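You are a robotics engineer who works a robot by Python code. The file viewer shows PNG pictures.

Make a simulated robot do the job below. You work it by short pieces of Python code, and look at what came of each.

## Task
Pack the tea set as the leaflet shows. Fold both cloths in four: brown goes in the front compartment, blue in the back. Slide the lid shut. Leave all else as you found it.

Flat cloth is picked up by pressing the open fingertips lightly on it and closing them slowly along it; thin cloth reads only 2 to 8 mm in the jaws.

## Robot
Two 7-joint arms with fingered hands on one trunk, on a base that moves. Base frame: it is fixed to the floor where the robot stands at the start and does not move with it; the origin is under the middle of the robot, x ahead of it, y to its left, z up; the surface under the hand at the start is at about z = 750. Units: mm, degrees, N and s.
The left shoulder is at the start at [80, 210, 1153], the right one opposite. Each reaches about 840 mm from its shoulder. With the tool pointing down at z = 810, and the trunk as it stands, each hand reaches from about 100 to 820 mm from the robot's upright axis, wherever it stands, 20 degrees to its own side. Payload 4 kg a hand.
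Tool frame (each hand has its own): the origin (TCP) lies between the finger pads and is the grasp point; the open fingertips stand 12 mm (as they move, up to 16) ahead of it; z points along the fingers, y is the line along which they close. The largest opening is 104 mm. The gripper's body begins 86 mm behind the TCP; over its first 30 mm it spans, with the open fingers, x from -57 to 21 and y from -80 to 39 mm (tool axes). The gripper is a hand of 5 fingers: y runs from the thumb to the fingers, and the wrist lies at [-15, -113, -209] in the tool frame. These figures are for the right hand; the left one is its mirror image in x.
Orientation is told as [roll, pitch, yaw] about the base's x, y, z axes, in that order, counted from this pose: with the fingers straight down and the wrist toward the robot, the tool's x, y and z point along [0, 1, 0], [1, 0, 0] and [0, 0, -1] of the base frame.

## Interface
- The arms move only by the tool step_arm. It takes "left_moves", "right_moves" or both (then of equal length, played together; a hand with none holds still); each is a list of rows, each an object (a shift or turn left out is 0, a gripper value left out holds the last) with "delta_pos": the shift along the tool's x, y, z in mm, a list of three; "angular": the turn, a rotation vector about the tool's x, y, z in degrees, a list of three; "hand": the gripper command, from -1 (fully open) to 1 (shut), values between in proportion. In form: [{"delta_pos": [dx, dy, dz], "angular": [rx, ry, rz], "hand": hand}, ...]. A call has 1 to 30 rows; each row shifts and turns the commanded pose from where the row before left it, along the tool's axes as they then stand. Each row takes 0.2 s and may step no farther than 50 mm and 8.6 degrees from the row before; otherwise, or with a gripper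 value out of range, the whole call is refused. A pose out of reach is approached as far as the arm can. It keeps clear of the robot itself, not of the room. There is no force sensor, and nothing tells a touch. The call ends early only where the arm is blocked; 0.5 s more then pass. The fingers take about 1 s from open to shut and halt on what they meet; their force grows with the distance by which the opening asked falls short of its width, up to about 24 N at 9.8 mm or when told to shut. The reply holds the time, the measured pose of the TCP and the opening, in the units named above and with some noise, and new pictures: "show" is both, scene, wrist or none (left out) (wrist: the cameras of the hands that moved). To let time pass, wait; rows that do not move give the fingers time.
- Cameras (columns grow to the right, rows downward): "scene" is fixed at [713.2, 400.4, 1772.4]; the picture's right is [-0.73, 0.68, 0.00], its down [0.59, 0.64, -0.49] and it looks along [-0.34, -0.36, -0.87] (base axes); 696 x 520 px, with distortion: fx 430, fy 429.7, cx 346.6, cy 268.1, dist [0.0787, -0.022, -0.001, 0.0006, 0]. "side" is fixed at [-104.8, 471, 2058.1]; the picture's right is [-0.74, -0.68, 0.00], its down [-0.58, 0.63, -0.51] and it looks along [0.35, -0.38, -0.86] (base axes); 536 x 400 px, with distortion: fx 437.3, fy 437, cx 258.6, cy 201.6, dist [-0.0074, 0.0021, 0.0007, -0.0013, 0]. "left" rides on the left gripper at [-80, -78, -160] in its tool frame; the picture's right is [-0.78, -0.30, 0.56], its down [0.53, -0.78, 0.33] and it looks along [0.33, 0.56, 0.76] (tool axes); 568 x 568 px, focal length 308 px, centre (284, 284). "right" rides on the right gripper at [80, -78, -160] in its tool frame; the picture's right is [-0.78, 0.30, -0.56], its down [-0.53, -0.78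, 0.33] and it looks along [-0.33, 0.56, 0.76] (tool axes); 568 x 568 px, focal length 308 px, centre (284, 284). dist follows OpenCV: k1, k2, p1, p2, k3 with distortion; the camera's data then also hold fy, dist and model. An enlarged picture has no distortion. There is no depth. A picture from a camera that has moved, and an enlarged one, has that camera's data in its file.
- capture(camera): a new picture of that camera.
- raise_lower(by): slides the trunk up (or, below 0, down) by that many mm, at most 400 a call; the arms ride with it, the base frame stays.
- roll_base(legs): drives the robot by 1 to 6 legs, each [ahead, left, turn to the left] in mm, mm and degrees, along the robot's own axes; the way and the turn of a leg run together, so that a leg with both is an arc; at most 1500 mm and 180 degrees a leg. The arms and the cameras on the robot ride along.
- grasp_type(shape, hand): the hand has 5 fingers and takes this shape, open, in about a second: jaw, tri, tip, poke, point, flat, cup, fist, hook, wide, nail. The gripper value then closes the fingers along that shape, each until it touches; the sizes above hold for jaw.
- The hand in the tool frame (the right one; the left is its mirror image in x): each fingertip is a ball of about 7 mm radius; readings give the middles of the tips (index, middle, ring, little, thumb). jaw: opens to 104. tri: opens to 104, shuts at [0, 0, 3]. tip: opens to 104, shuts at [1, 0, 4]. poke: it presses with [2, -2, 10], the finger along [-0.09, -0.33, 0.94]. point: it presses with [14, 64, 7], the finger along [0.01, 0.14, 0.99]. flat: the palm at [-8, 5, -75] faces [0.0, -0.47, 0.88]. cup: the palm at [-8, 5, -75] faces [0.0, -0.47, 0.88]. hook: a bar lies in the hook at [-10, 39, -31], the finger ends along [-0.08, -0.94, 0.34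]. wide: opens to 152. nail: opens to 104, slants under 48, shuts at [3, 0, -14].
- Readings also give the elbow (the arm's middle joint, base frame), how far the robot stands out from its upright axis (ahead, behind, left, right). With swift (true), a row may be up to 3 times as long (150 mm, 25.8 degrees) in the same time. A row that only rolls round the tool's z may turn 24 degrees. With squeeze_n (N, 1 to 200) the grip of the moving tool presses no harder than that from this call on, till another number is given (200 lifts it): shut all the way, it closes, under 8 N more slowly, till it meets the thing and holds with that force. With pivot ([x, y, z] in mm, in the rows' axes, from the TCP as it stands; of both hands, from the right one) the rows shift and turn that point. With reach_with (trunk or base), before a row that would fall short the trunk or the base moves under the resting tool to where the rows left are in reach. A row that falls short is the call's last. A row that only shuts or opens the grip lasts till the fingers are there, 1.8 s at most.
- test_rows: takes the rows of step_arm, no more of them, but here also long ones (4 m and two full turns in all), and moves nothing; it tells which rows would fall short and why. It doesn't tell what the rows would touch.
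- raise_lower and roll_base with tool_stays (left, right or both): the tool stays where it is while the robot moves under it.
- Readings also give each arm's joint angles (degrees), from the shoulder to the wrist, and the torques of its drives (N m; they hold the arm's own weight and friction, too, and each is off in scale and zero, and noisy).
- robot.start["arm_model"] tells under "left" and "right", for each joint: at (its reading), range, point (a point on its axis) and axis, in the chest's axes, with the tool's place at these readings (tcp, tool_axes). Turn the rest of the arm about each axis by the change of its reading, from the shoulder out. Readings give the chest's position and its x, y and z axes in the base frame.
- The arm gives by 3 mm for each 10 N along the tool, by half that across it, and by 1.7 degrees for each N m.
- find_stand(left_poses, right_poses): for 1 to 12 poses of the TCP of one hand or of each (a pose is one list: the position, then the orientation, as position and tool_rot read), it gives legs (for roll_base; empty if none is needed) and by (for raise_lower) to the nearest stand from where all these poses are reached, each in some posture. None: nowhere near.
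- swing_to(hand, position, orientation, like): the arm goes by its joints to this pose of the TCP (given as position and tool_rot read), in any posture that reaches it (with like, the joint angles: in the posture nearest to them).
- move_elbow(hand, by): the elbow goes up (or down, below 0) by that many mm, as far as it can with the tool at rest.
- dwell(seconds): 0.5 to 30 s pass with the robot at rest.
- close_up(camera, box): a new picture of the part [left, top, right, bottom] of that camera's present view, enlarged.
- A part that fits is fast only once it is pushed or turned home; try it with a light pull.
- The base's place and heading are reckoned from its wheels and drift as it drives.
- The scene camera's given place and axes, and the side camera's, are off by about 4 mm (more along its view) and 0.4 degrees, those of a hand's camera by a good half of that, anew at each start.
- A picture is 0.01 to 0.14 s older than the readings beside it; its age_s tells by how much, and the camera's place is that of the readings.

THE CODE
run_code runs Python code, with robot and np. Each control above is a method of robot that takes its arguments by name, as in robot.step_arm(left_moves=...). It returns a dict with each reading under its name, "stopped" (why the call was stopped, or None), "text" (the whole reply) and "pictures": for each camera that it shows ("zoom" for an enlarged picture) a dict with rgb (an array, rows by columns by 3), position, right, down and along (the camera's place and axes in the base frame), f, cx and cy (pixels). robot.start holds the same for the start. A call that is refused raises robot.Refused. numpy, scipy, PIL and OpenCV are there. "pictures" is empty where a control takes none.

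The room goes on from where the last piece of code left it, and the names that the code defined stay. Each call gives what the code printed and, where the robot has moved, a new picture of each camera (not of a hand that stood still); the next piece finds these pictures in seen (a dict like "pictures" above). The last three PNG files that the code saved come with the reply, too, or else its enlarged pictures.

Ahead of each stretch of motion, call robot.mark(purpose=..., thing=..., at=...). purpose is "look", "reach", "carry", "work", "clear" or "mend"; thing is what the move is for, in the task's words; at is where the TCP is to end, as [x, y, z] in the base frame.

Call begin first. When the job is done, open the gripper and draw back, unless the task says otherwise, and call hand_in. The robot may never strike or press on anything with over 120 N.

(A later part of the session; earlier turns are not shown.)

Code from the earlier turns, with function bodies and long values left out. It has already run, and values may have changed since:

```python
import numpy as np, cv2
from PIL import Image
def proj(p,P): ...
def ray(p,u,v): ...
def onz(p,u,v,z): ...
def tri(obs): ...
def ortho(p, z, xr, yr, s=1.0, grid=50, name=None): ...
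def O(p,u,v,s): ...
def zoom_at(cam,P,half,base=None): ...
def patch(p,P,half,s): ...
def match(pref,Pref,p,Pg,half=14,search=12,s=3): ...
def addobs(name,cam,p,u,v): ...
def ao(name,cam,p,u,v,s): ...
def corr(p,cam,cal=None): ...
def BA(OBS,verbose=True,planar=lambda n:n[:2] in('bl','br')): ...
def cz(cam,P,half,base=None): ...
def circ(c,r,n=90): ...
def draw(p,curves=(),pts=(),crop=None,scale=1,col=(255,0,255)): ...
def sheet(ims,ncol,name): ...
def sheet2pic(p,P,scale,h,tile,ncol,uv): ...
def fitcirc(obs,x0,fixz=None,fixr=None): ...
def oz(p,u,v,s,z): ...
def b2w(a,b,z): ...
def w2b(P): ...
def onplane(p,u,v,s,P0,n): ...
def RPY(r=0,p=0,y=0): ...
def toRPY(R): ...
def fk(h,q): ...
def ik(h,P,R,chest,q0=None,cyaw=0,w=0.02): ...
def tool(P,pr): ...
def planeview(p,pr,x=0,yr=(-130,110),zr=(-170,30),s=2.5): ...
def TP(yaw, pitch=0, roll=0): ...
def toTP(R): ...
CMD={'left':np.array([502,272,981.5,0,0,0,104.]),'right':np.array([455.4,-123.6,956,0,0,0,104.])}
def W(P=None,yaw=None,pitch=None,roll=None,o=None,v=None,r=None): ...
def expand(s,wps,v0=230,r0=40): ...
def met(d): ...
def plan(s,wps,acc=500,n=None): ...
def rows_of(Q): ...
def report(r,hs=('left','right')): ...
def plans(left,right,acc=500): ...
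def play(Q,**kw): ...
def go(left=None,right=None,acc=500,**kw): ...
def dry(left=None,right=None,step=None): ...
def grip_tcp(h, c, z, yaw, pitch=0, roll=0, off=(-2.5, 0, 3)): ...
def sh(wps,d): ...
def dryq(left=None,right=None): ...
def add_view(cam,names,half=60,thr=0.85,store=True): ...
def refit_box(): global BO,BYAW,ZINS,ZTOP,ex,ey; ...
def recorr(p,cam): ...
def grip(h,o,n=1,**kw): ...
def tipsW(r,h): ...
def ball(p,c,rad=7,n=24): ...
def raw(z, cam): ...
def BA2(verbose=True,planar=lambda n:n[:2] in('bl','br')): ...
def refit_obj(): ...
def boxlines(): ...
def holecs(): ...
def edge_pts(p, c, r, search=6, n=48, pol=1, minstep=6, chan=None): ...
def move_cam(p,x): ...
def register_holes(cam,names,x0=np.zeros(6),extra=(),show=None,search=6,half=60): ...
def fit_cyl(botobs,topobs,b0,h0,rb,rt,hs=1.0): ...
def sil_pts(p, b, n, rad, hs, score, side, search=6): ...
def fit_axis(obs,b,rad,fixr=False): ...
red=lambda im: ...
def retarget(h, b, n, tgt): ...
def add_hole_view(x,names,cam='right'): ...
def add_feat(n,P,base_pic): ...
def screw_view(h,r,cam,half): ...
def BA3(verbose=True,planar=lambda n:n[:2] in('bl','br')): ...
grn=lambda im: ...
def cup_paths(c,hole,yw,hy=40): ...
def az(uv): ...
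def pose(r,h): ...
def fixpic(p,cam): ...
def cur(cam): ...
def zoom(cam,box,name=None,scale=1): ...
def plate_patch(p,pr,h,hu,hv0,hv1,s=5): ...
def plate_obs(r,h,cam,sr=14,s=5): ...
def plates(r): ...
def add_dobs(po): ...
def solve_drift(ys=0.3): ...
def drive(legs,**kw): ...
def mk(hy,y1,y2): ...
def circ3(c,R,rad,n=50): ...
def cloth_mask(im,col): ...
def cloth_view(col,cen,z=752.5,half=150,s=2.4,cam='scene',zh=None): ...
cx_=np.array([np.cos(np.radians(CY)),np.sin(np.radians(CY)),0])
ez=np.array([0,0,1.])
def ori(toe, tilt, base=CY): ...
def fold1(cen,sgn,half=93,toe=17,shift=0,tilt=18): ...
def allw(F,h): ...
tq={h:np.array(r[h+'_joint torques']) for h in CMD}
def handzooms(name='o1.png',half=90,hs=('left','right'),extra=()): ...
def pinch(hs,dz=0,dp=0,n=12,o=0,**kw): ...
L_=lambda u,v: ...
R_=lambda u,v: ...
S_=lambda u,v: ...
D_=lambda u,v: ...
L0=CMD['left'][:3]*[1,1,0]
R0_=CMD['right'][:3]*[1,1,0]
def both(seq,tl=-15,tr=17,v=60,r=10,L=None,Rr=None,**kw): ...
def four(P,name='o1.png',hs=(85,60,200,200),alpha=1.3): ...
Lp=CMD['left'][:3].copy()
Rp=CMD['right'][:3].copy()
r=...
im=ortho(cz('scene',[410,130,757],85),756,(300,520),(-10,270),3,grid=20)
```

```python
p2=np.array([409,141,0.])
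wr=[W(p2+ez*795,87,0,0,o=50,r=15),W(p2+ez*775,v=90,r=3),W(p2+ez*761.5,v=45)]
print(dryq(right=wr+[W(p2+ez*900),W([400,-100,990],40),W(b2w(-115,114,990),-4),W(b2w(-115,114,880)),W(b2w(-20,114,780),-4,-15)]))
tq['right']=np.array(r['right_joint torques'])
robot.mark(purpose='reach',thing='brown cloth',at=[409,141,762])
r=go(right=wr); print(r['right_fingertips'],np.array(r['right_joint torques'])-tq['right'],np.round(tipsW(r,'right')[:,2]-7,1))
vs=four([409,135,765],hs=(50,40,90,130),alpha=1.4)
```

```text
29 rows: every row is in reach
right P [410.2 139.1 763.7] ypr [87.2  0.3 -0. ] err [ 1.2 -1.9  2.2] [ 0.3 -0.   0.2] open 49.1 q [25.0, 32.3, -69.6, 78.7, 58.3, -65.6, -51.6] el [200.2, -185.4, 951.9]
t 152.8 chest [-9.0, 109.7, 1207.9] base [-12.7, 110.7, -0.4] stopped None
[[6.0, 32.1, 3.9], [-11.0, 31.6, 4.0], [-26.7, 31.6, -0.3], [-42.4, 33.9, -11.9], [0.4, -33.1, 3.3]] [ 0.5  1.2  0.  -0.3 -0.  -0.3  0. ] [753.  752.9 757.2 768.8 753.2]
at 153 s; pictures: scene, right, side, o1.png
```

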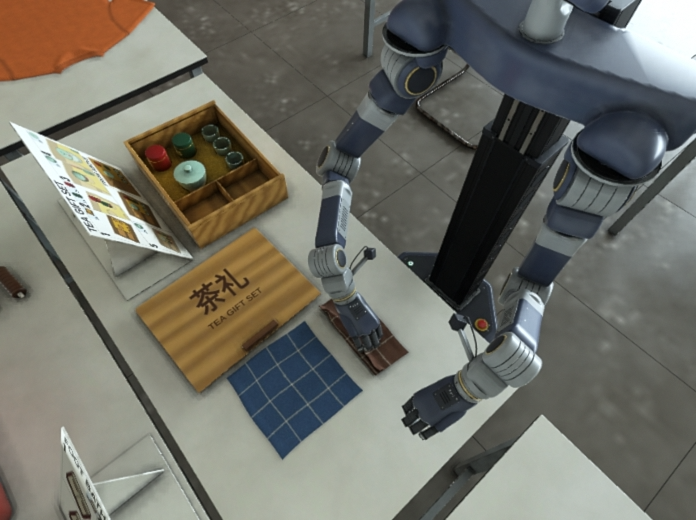

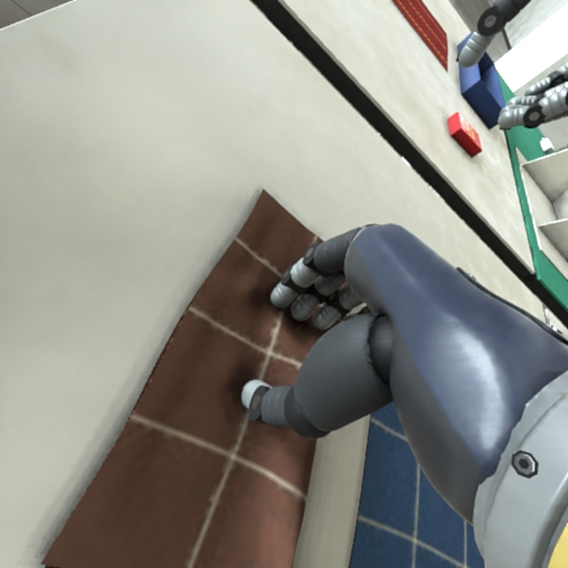

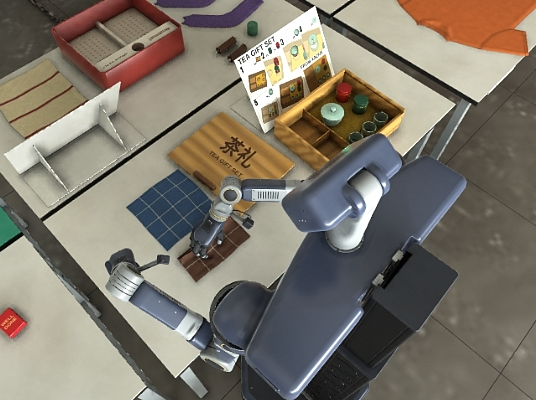

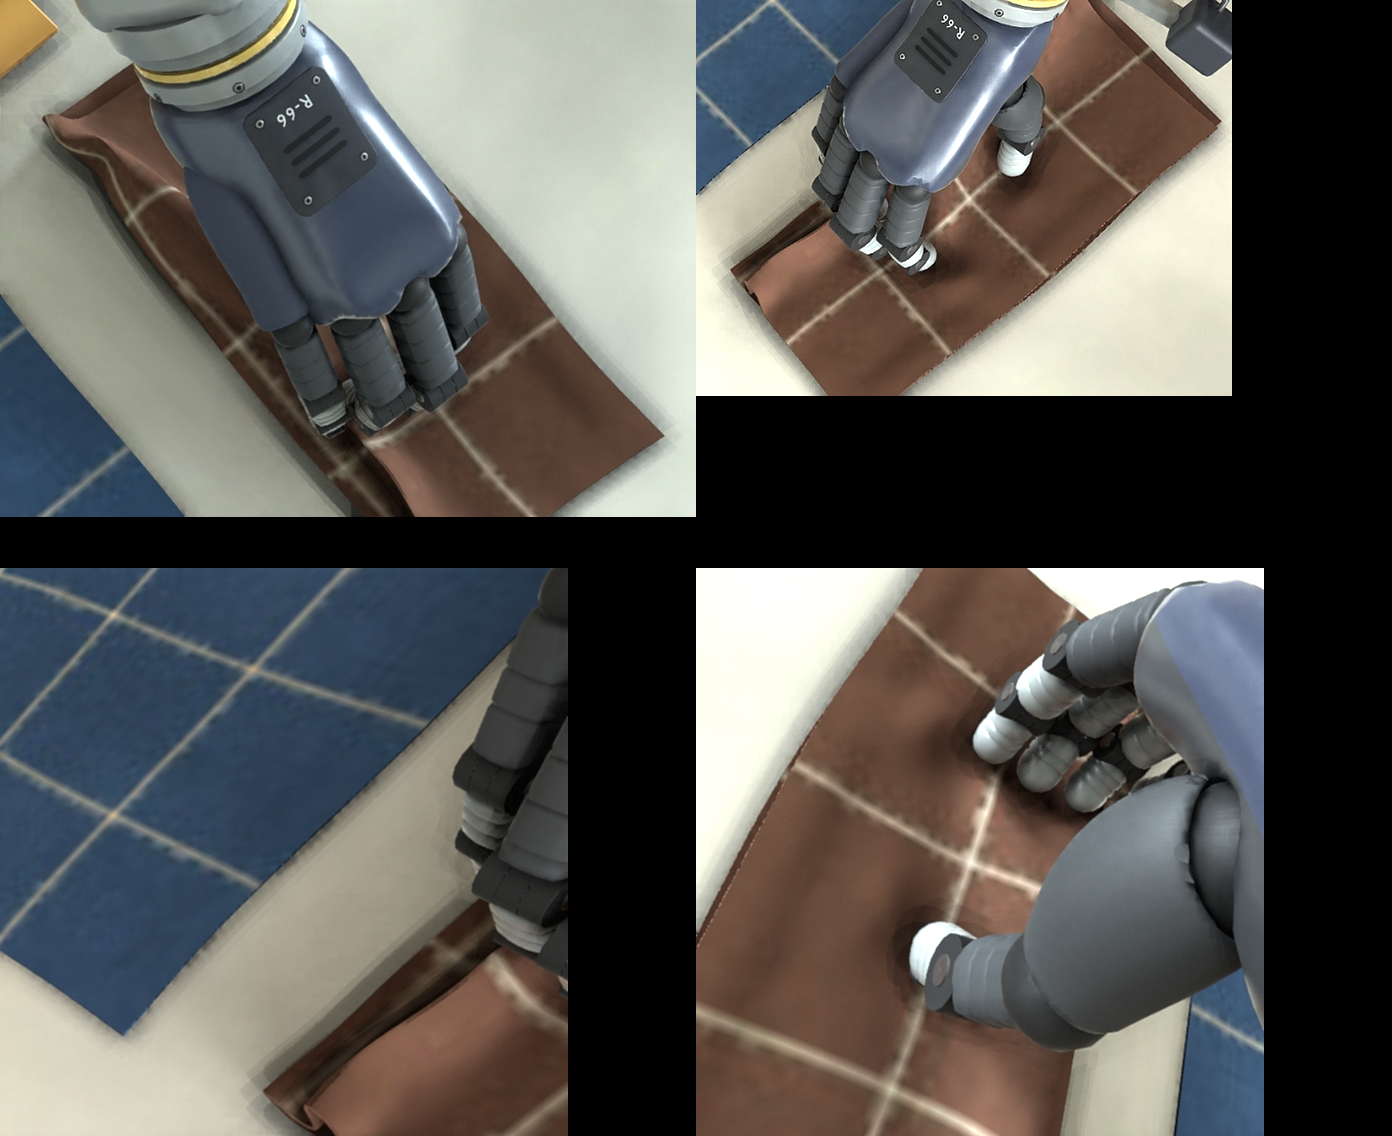

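```python
robot.mark(purpose='work',thing='fold the brown cloth',at=[409,141,761])
r=pinch(['right'],dz=-1.2,dp=0,n=8,o=16,squeeze_n=12)
vs=four([409,135,765],hs=(50,40,90,130),alpha=1.4)
```

```text
right P [410.8 139.4 761.4] ypr [87.   0.3  0.1] err [ 1.8 -1.6  1.1] [ 0.3  0.1 -0. ] open 15.4 q [25.1, 32.1, -69.6, 78.5, 58.4, -65.4, -51.9] el [198.2, -180.8, 951.6]
t 156.0 chest [-9.0, 109.7, 1207.9] base [-12.7, 110.7, -0.4] stopped None
right [[5.9, 11.9, 3.5], [-10.9, 15.2, 2.3], [-27.7, 12.5, 0.1], [-42.4, 14.7, -12.2], [0.6, -3.0, -0.1]] [ 0.4  1.9  0.  -0.8 -0.1 -0.5 -0.1] [751.  752.2 754.3 766.6 754.5]
at 157 s; pictures: scene, right, side, o1.png
```

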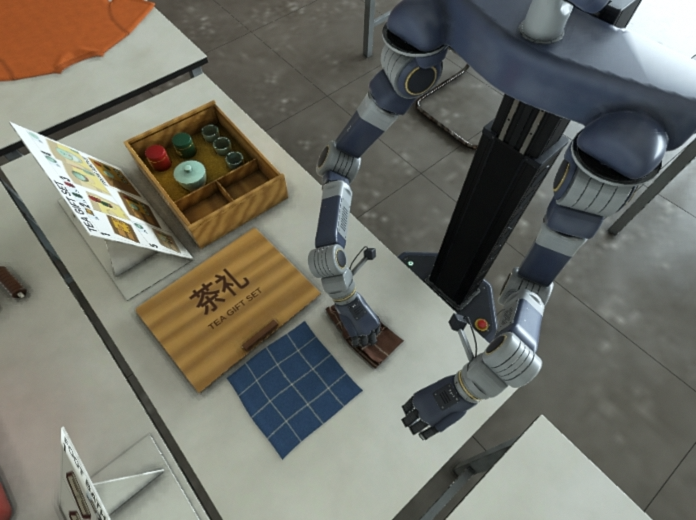

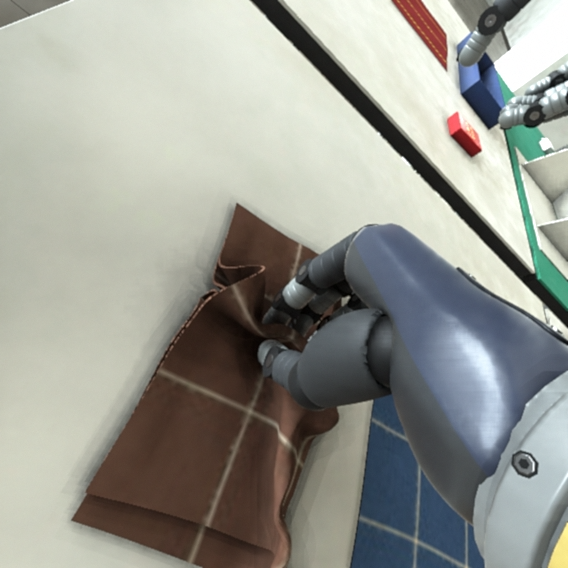

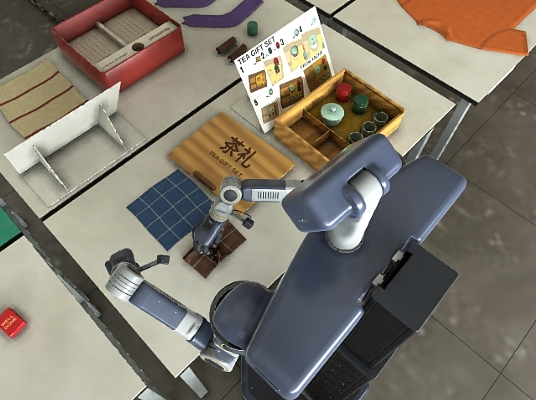

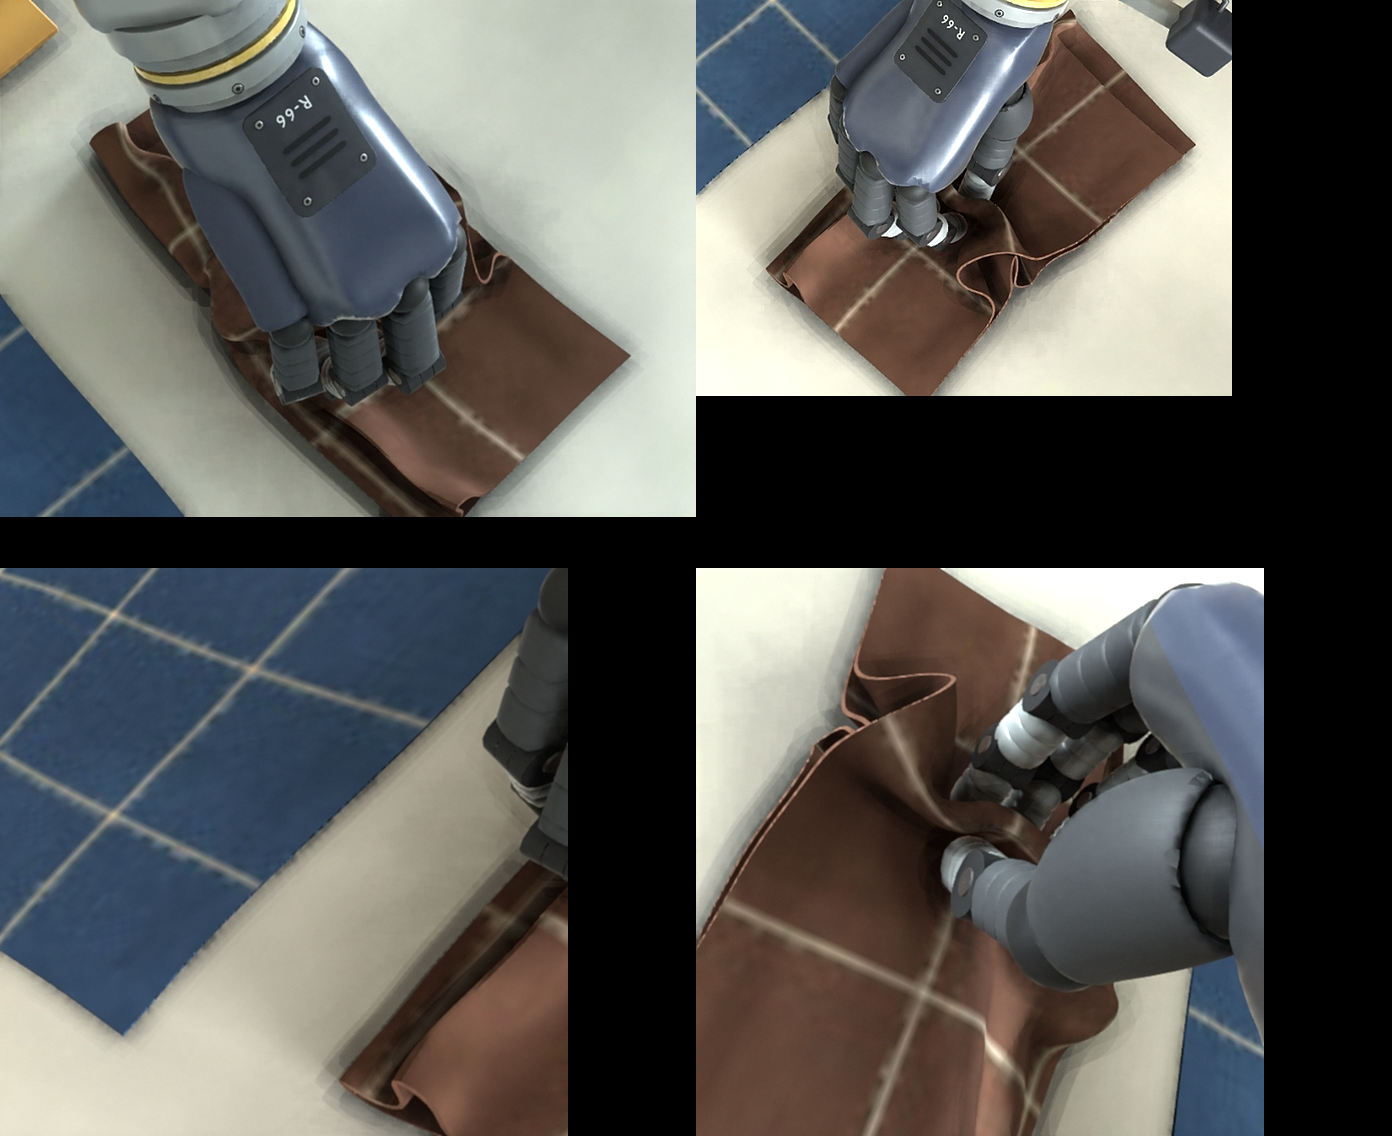

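```python
r=pinch(['right'],n=3,o=0,squeeze_n=12)
r=go(right=[W(CMD['right'][:3]+[0,0,12],v=30,r=3),W(CMD['right'][:3]+[0,0,50],v=60)]); print(r['right_fingertips'])
vs=four([409,140,785],hs=(50,40,110,130),alpha=1.4)
```

```text
right P [411.3 139.3 761.9] ypr [87.   0.3  0.1] err [ 2.3 -1.7  1.6] [ 0.3  0.1 -0. ] open 9.6 q [25.1, 32.2, -69.6, 78.5, 58.4, -65.5, -51.9] el [196.7, -185.8, 947.4]
t 158.2 chest [-8.9, 109.7, 1207.9] base [-12.7, 110.7, -0.4] stopped None
right [[5.7, 10.0, 3.6], [-10.8, 11.0, 2.7], [-27.8, 8.3, -0.4], [-42.7, 10.3, -11.8], [0.9, -3.6, 1.0]] [ 0.3  0.7 -0.4 -0.9 -0.1 -0.6 -0.1] [751.4 752.2 755.3 766.7 753.9]
right P [409.  139.4 809.6] ypr [87.   0.4  0. ] err [-0.  -1.6 -0.7] [ 0.4 -0.  -0. ] open 7.1 q [25.5, 35.8, -68.9, 85.3, 59.2, -70.9, -45.4] el [210.6, -190.1, 958.5]
t 159.8 chest [-8.5, 109.6, 1208.0] base [-12.7, 110.7, -0.4] stopped None
[[6.0, 11.0, 4.1], [-11.2, 10.3, 1.6], [-27.0, 6.7, -0.6], [-42.4, 7.3, -12.1], [0.6, -1.9, -0.2]]
at 160 s; pictures: scene, right, side, o1.png
```

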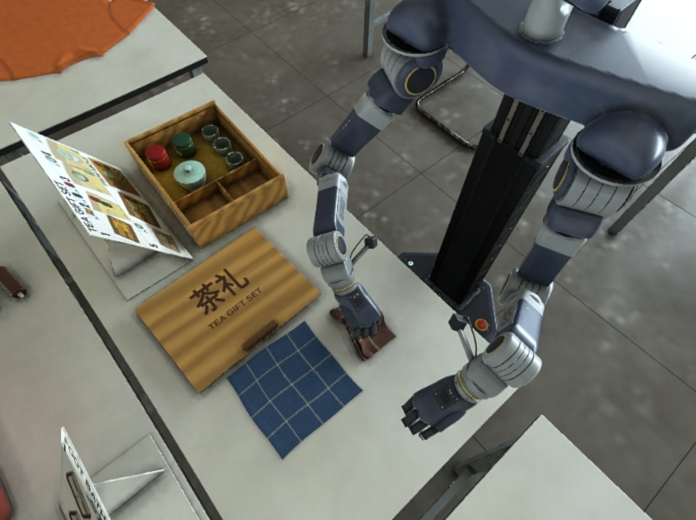

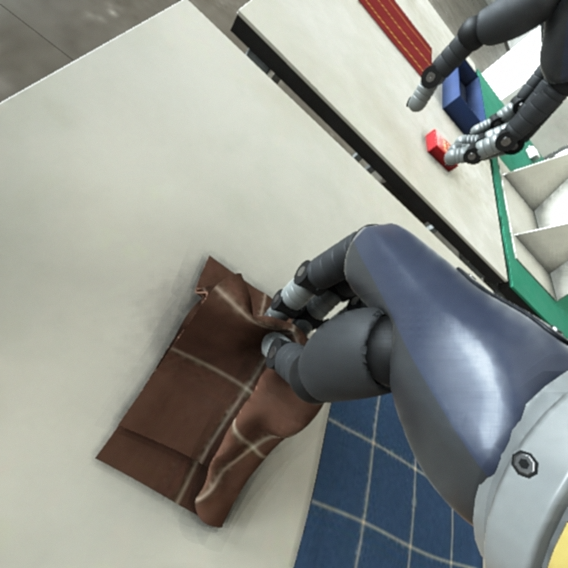

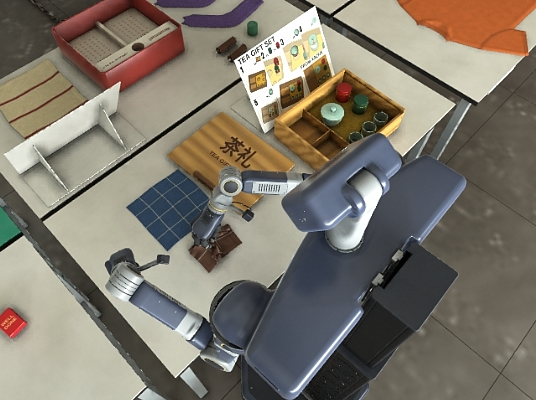

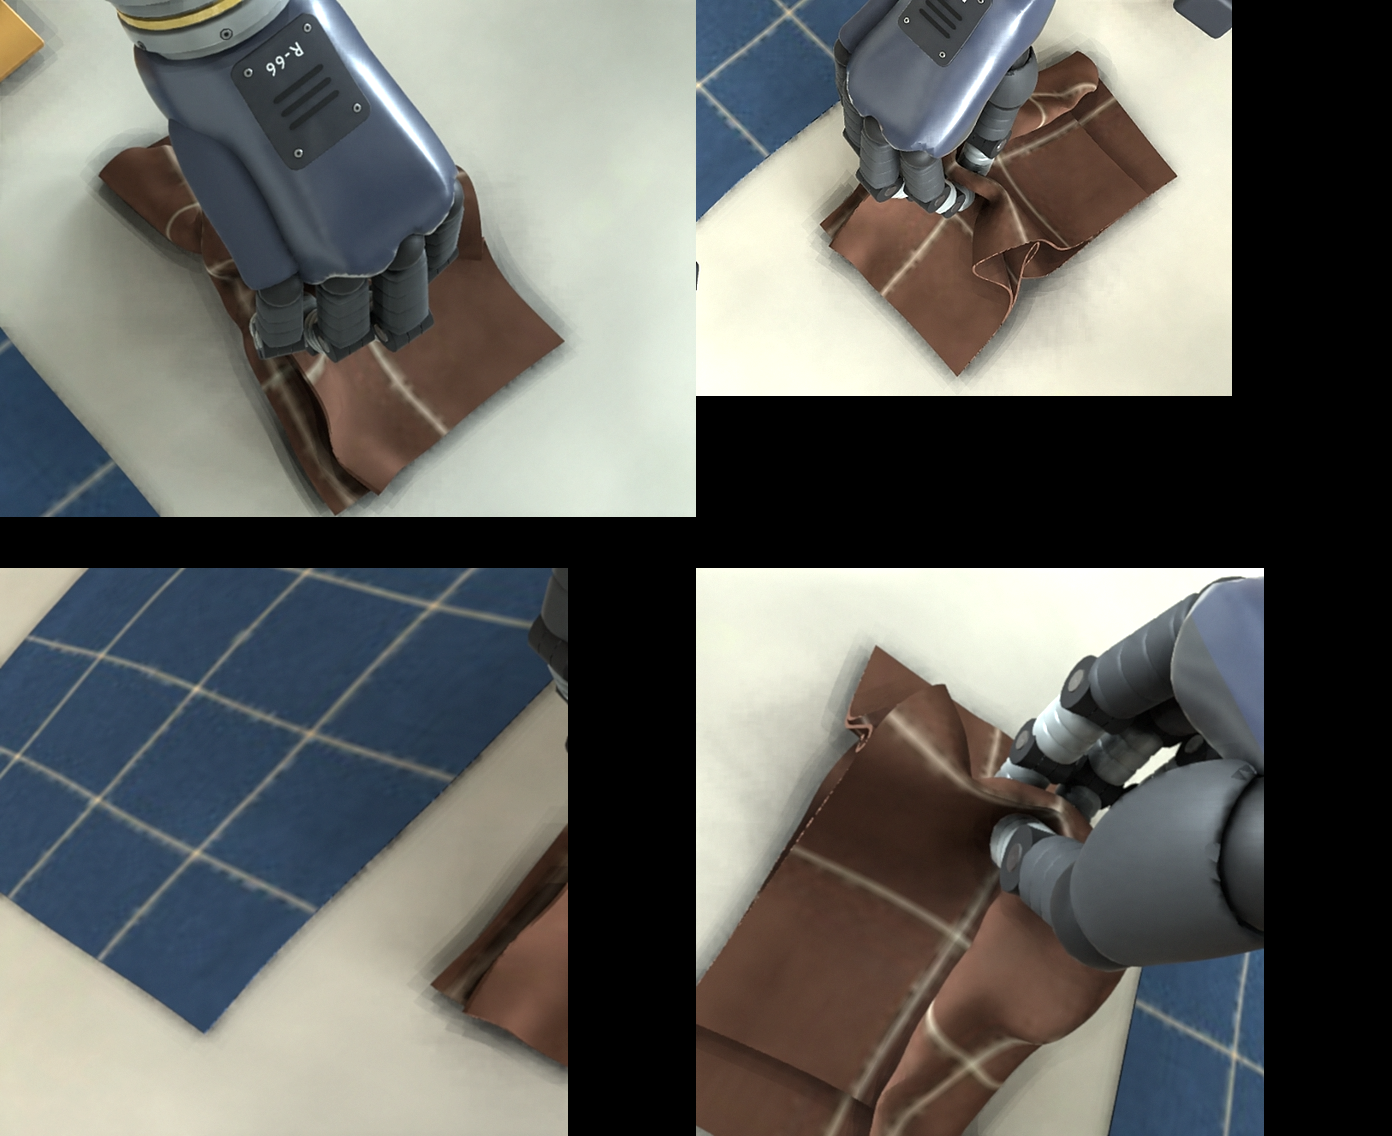

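```python
pr=corr(cur('right'),'right')
print('bottom NR corner',tri([(pr,96,459),D_(1177,176)]),'top NR corner',tri([(pr,120,428),D_(1146,198)]))
print('NL corner',tri([R_(876,645),D_(958,376),S_(564,341)]))
print('top crest',tri([R_(943,684),D_(974,268)]))
a=cz('right',[362,145,775],55); b_=cz('side',[370,145,780],18)
sheet([cv2.resize(cv2.convertScaleAbs(v['rgb'],alpha=1.7),None,fx=1.5,fy=1.5,interpolation=cv2.INTER_CUBIC) for v in(a,b_)],2,'o1.png')
```

```text
bottom NR corner (array([355.2,  56. , 748.8]), [np.float64(1.8731674632634991), np.float64(1.8731674632636188)]) top NR corner (array([359.5,  73.8, 745.5]), [np.float64(1.7380243142675382), np.float64(1.7380243142677316)])
NL corner (array([358. , 204.4, 756.4]), [np.float64(2.0320135329704416), np.float64(2.0968270914766562), np.float64(0.09825081576048046)])
top crest (array([372.5, 172.1, 807.6]), [np.float64(1.7773058175214713), np.float64(1.7773058175216163)])
at 160 s; pictures: o1.png
```

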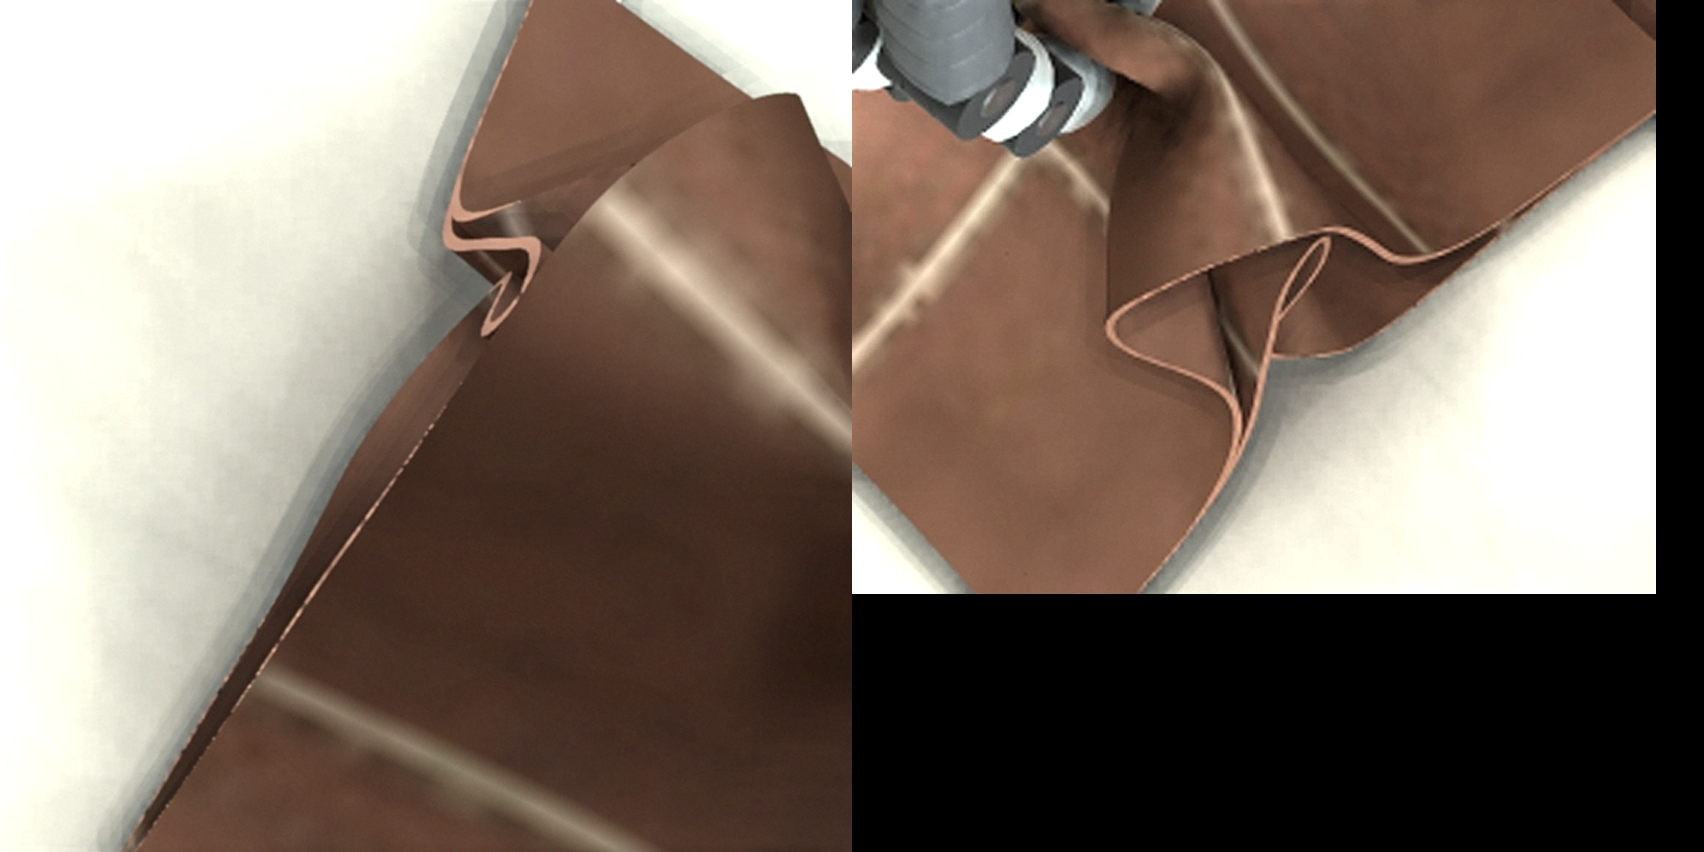

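```python
P=CMD['right'][:3].copy()
w=[W(P+[0,0,110],v=90,r=40),W([395,-60,1005],50,v=170,r=100),W(b2w(-78,114,1005),-4.5,v=170)]
s=dryq(right=w+[W(b2w(-105,114,885)),W(b2w(-20,114,780),-4.5,-15)]); print(s)
robot.mark(purpose='carry',thing='brown cloth',at=list(map(float,b2w(-22,114,778))))
r=go(right=w,acc=250); print(r['right_fingertips'])
Pr=pose(r,'right')[0]
vs=four(Pr-[0,0,70],hs=(45,36,130,130),alpha=1.4)
```

```text
29 rows: every row is in reach
right P [ 341.  -408.2 1001.3] ypr [-4.  -0.2  0.3] err [ 0.8 -3.2 -3.7] [0.3 0.2 0.5] open 7.5 q [93.2, 48.4, -40.7, 100.5, 58.6, -99.1, -20.8] el [41.1, -314.9, 999.1]
t 165.9 chest [-9.6, 108.0, 1209.2] base [-12.7, 110.7, -0.4] stopped None
[[6.0, 11.0, 4.1], [-11.2, 10.3, 1.6], [-27.0, 6.7, -0.6], [-42.4, 7.3, -12.1], [0.2, -2.0, 0.1]]
at 166 s; pictures: scene, right, side, o1.png
```

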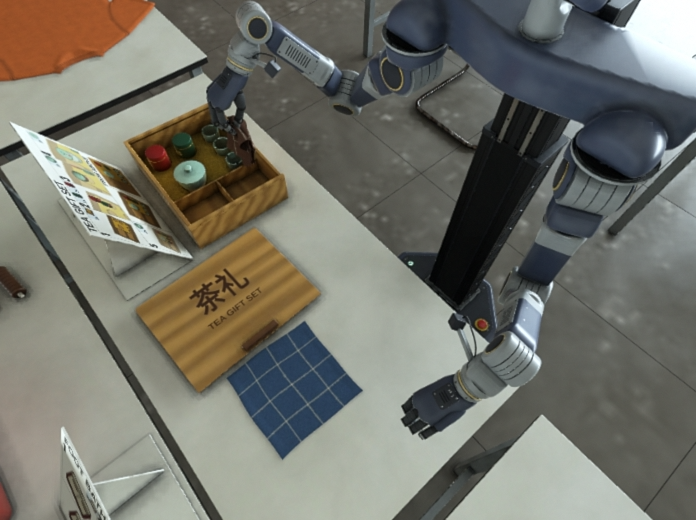

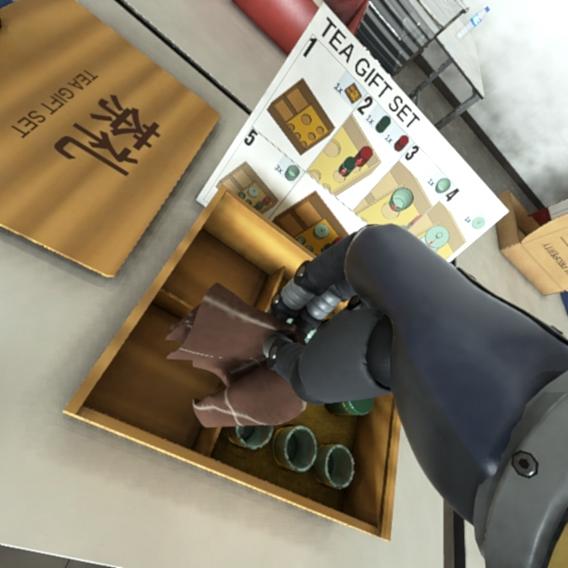

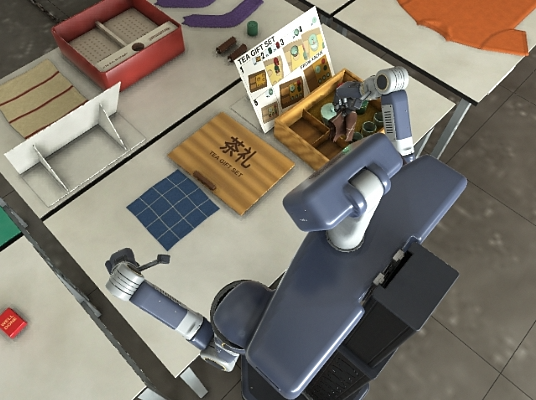

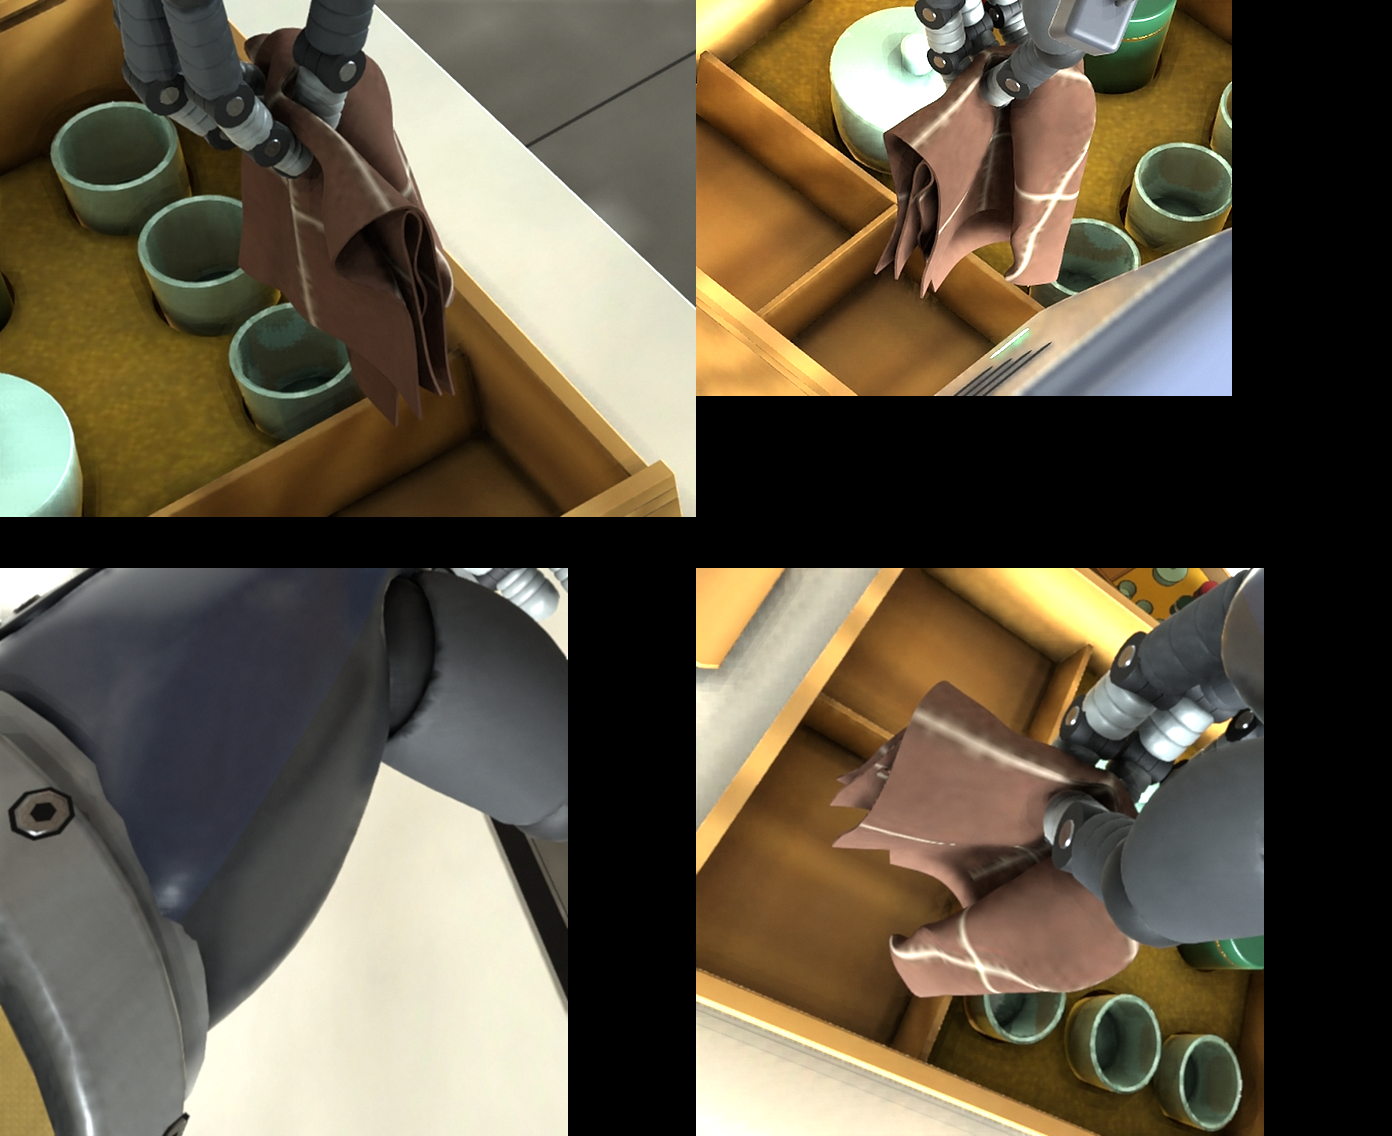

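```python
print('TCP',w2b(Pr))
for n,o in dict(c1=[S_(398,427),D_(876,274),R_(836,779)],c2=[S_(419,418),D_(896,281),R_(831,805)],c3=[S_(438,396),D_(922,297),R_(890,863)],c3b=[S_(452,395),D_(931,292),R_(833,847)],c4=[S_(438,396),D_(922,297)],c5=[S_(452,395),D_(922,297),R_(833,847)],
    lobe1=[D_(1005,278),R_(892,937)],lobe2=[D_(1058,285),R_(915,996)],cross=[D_(1060,196),R_(978,965)],crest=[S_(336,270),D_(886,133),R_(945,682)]).items():
    X,e=tri(o); print(n,w2b(X)-w2b(Pr),np.round(e,1))
for z in(-90,-105): print('far corner',z,w2b(onz(*S_(239,263),Pr[2]+z))-w2b(Pr))
```

```text
TCP [ -76.9  110.8 1001.3]
c1 [ 10.7  47.3 -98.6] [4.2 2.1 3.6]
c2 [   1.9   43.8 -101. ] [3.  2.6 3.5]
c3 [  -7.2   20.3 -118.8] [5.5 6.2 7.8]
c3b [ -12.5   36.4 -103.6] [1.8 3.5 2. ]
c4 [  -9.2   31.8 -109.8] [1.3 1.3]
c5 [ -11.8   37.7 -104.5] [0.4 0.6 0.5]
lobe1 [ -31.8    3.5 -101.2] [0.3 0.3]
lobe2 [ -45.9  -18.6 -112.5] [1.4 1.4]
cross [-37.8 -12.  -51.1] [1.6 1.6]
crest [ 21.   46.9 -14.2] [2.1 2.7 1.3]
far corner -90 [ 19.7 -49.7 -90. ]
far corner -105 [  14.8  -65.  -105. ]
at 166 s; pictures: none, as the robot has not moved
```

```python
CMD['right'][:3]+=[0,-1.5,-1.5]
r=go(right=[W(b2w(-82,120,945),-4.5,-3,v=90,r=20),W(b2w(-106,120,880),pitch=-8,v=70,r=10),W(b2w(-100,120,858),v=55,r=5),W(b2w(-88,120,842),v=55)])
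Pr=pose(r,'right')[0]
vs=four(b2w(-85,114,790),hs=(40,32,130,170),alpha=1.6)
```

```text
right P [ 332.6 -396.6  841. ] ypr [-4.2 -8.2  0.1] err [ 1.9  1.6 -1. ] [0.1 0.2 0.3] open 7.5 q [90.4, 26.3, -41.0, 93.3, 37.1, -90.0, -37.4] el [50.3, -218.0, 930.1]
t 169.3 chest [-9.4, 108.2, 1208.7] base [-12.7, 110.7, -0.4] stopped None
at 169 s; pictures: scene, right, side, o1.png
```

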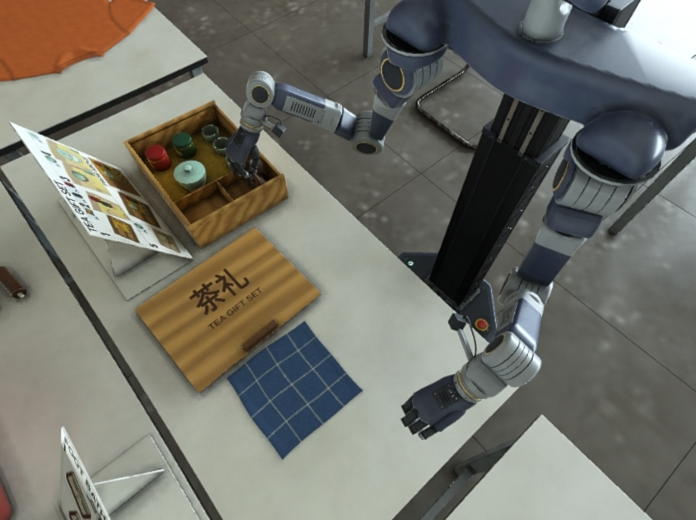

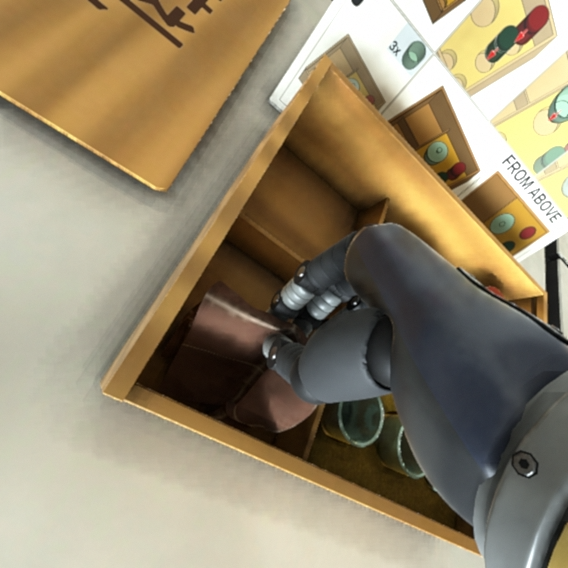

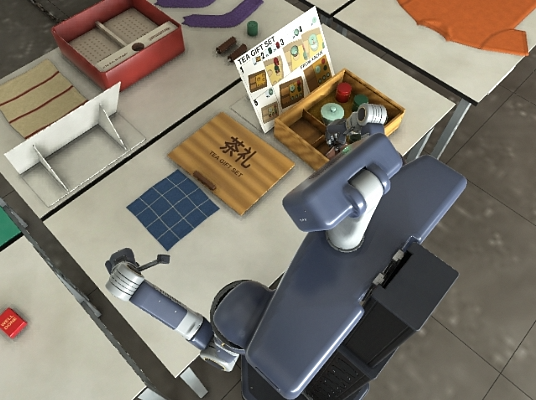

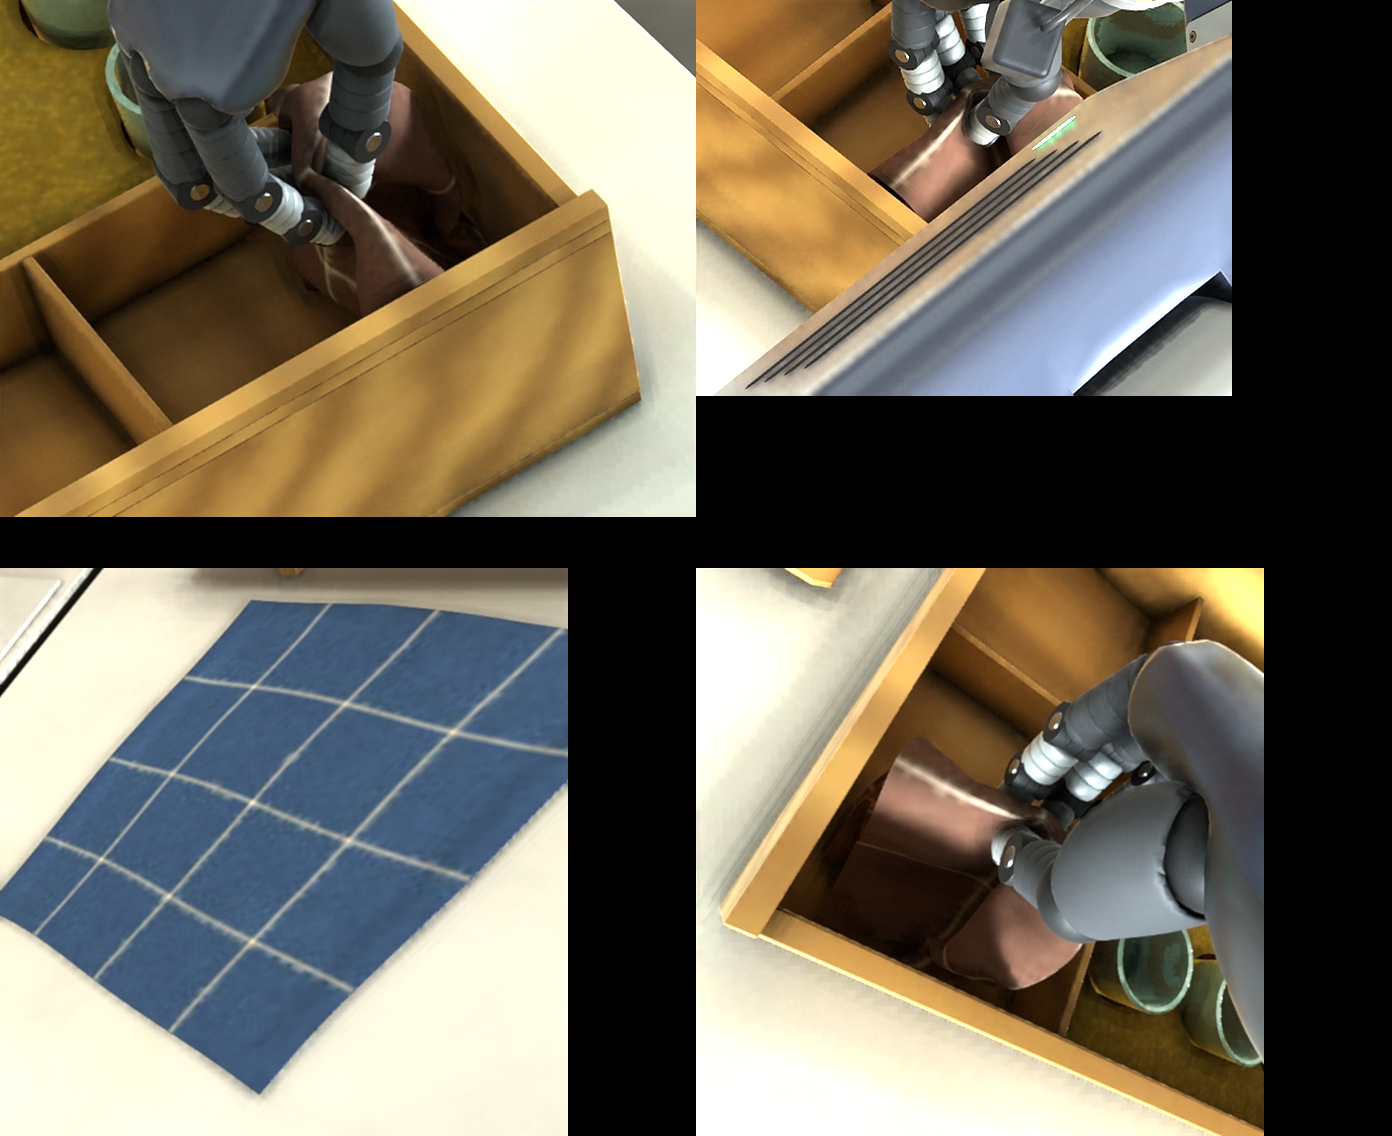

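```python
print(CMD)
vs=four(b2w(-70,114,800),hs=(110,110,110,110))
```

```text
{'left': array([470. , 370. , 880. , -18.3,   0. ,   0. ,  44. ]), 'right': array([ 330.7, -398.2,  842. ,   -4.5,   -8. ,    0. ,    0. ])}
at 169 s; pictures: o1.png
```

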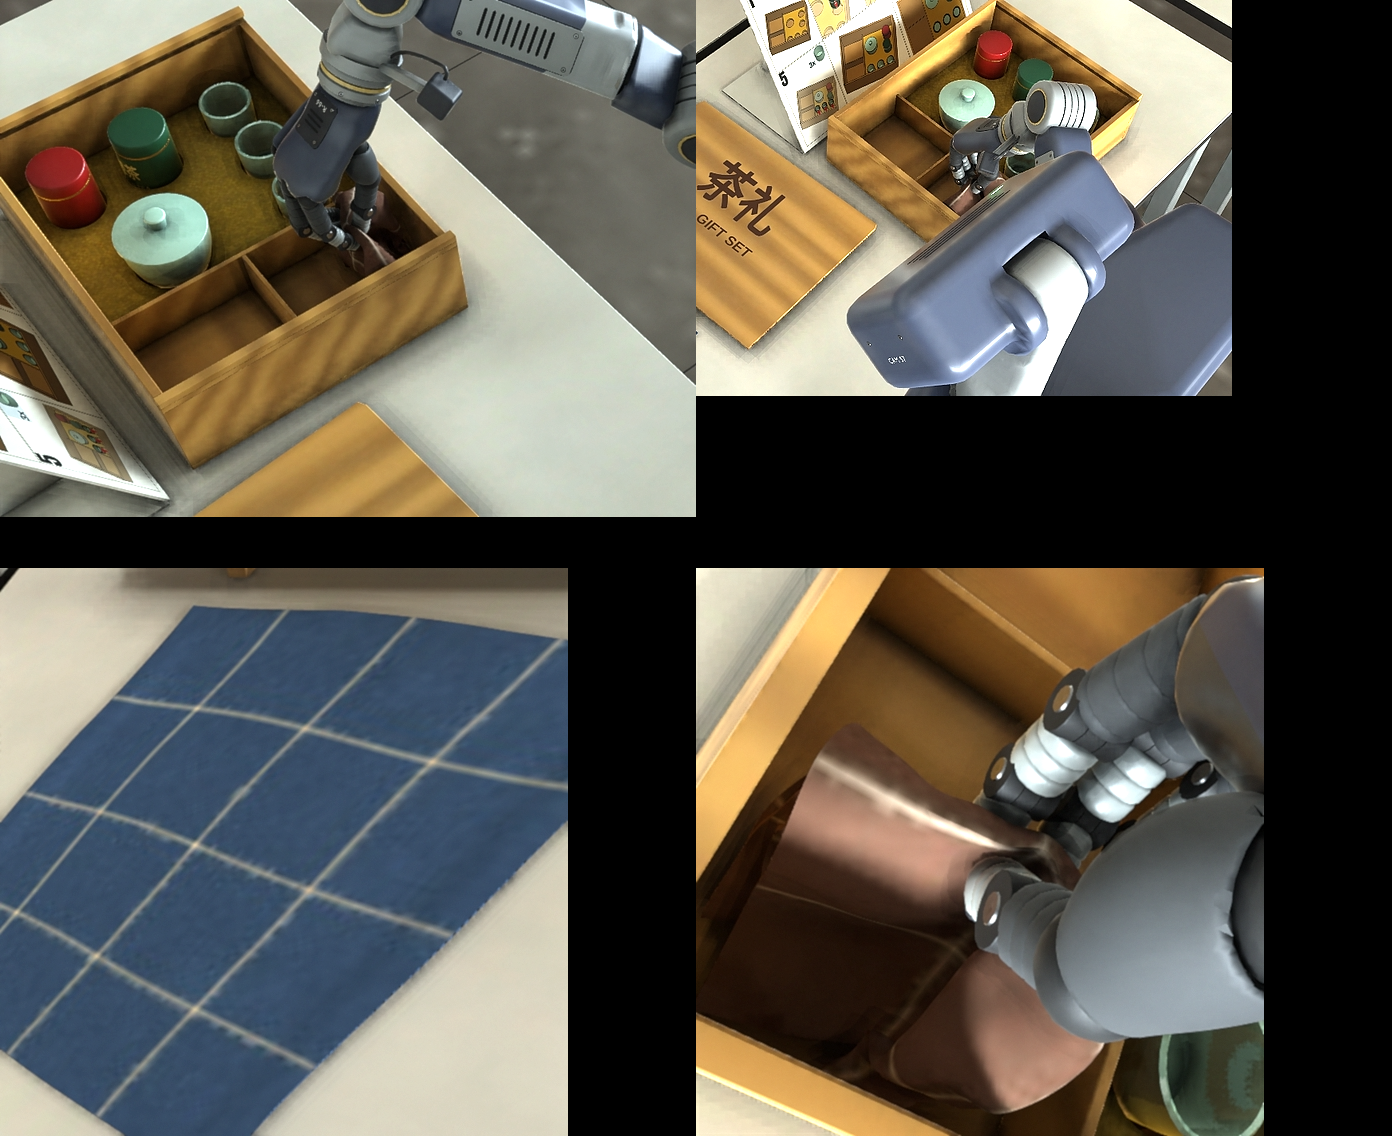

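```python
end=b2w(-35,120,790)
robot.mark(purpose='carry',thing='brown cloth',at=[float(x) for x in end])
r=go(right=[W(b2w(-60,120,815),-4.5,-1,0,v=50,r=12),W(end,-4.5,5,0,v=45,r=12)])
print(w2b(pose(r,'right')[0]), r['right_joint torques'])
vs=four(b2w(-70,114,780),hs=(70,60,110,200),alpha=1.6)
```

```text
right P [ 383.8 -401.6  791.1] ypr [-4.5  5.2  0.1] err [0.3 0.7 1.1] [ 0.1 -0.2 -0. ] open 7.2 q [88.6, 19.9, -38.9, 84.1, 42.9, -69.9, -48.0] el [53.8, -187.4, 919.2]
t 171.4 chest [-9.8, 108.3, 1208.7] base [-12.7, 110.7, -0.4] stopped None
[-34.8 120.7 791.1] [-0.36, 8.22, 0.78, 5.67, 0.86, 0.65, 0.07]
at 172 s; pictures: scene, right, side, o1.png
```

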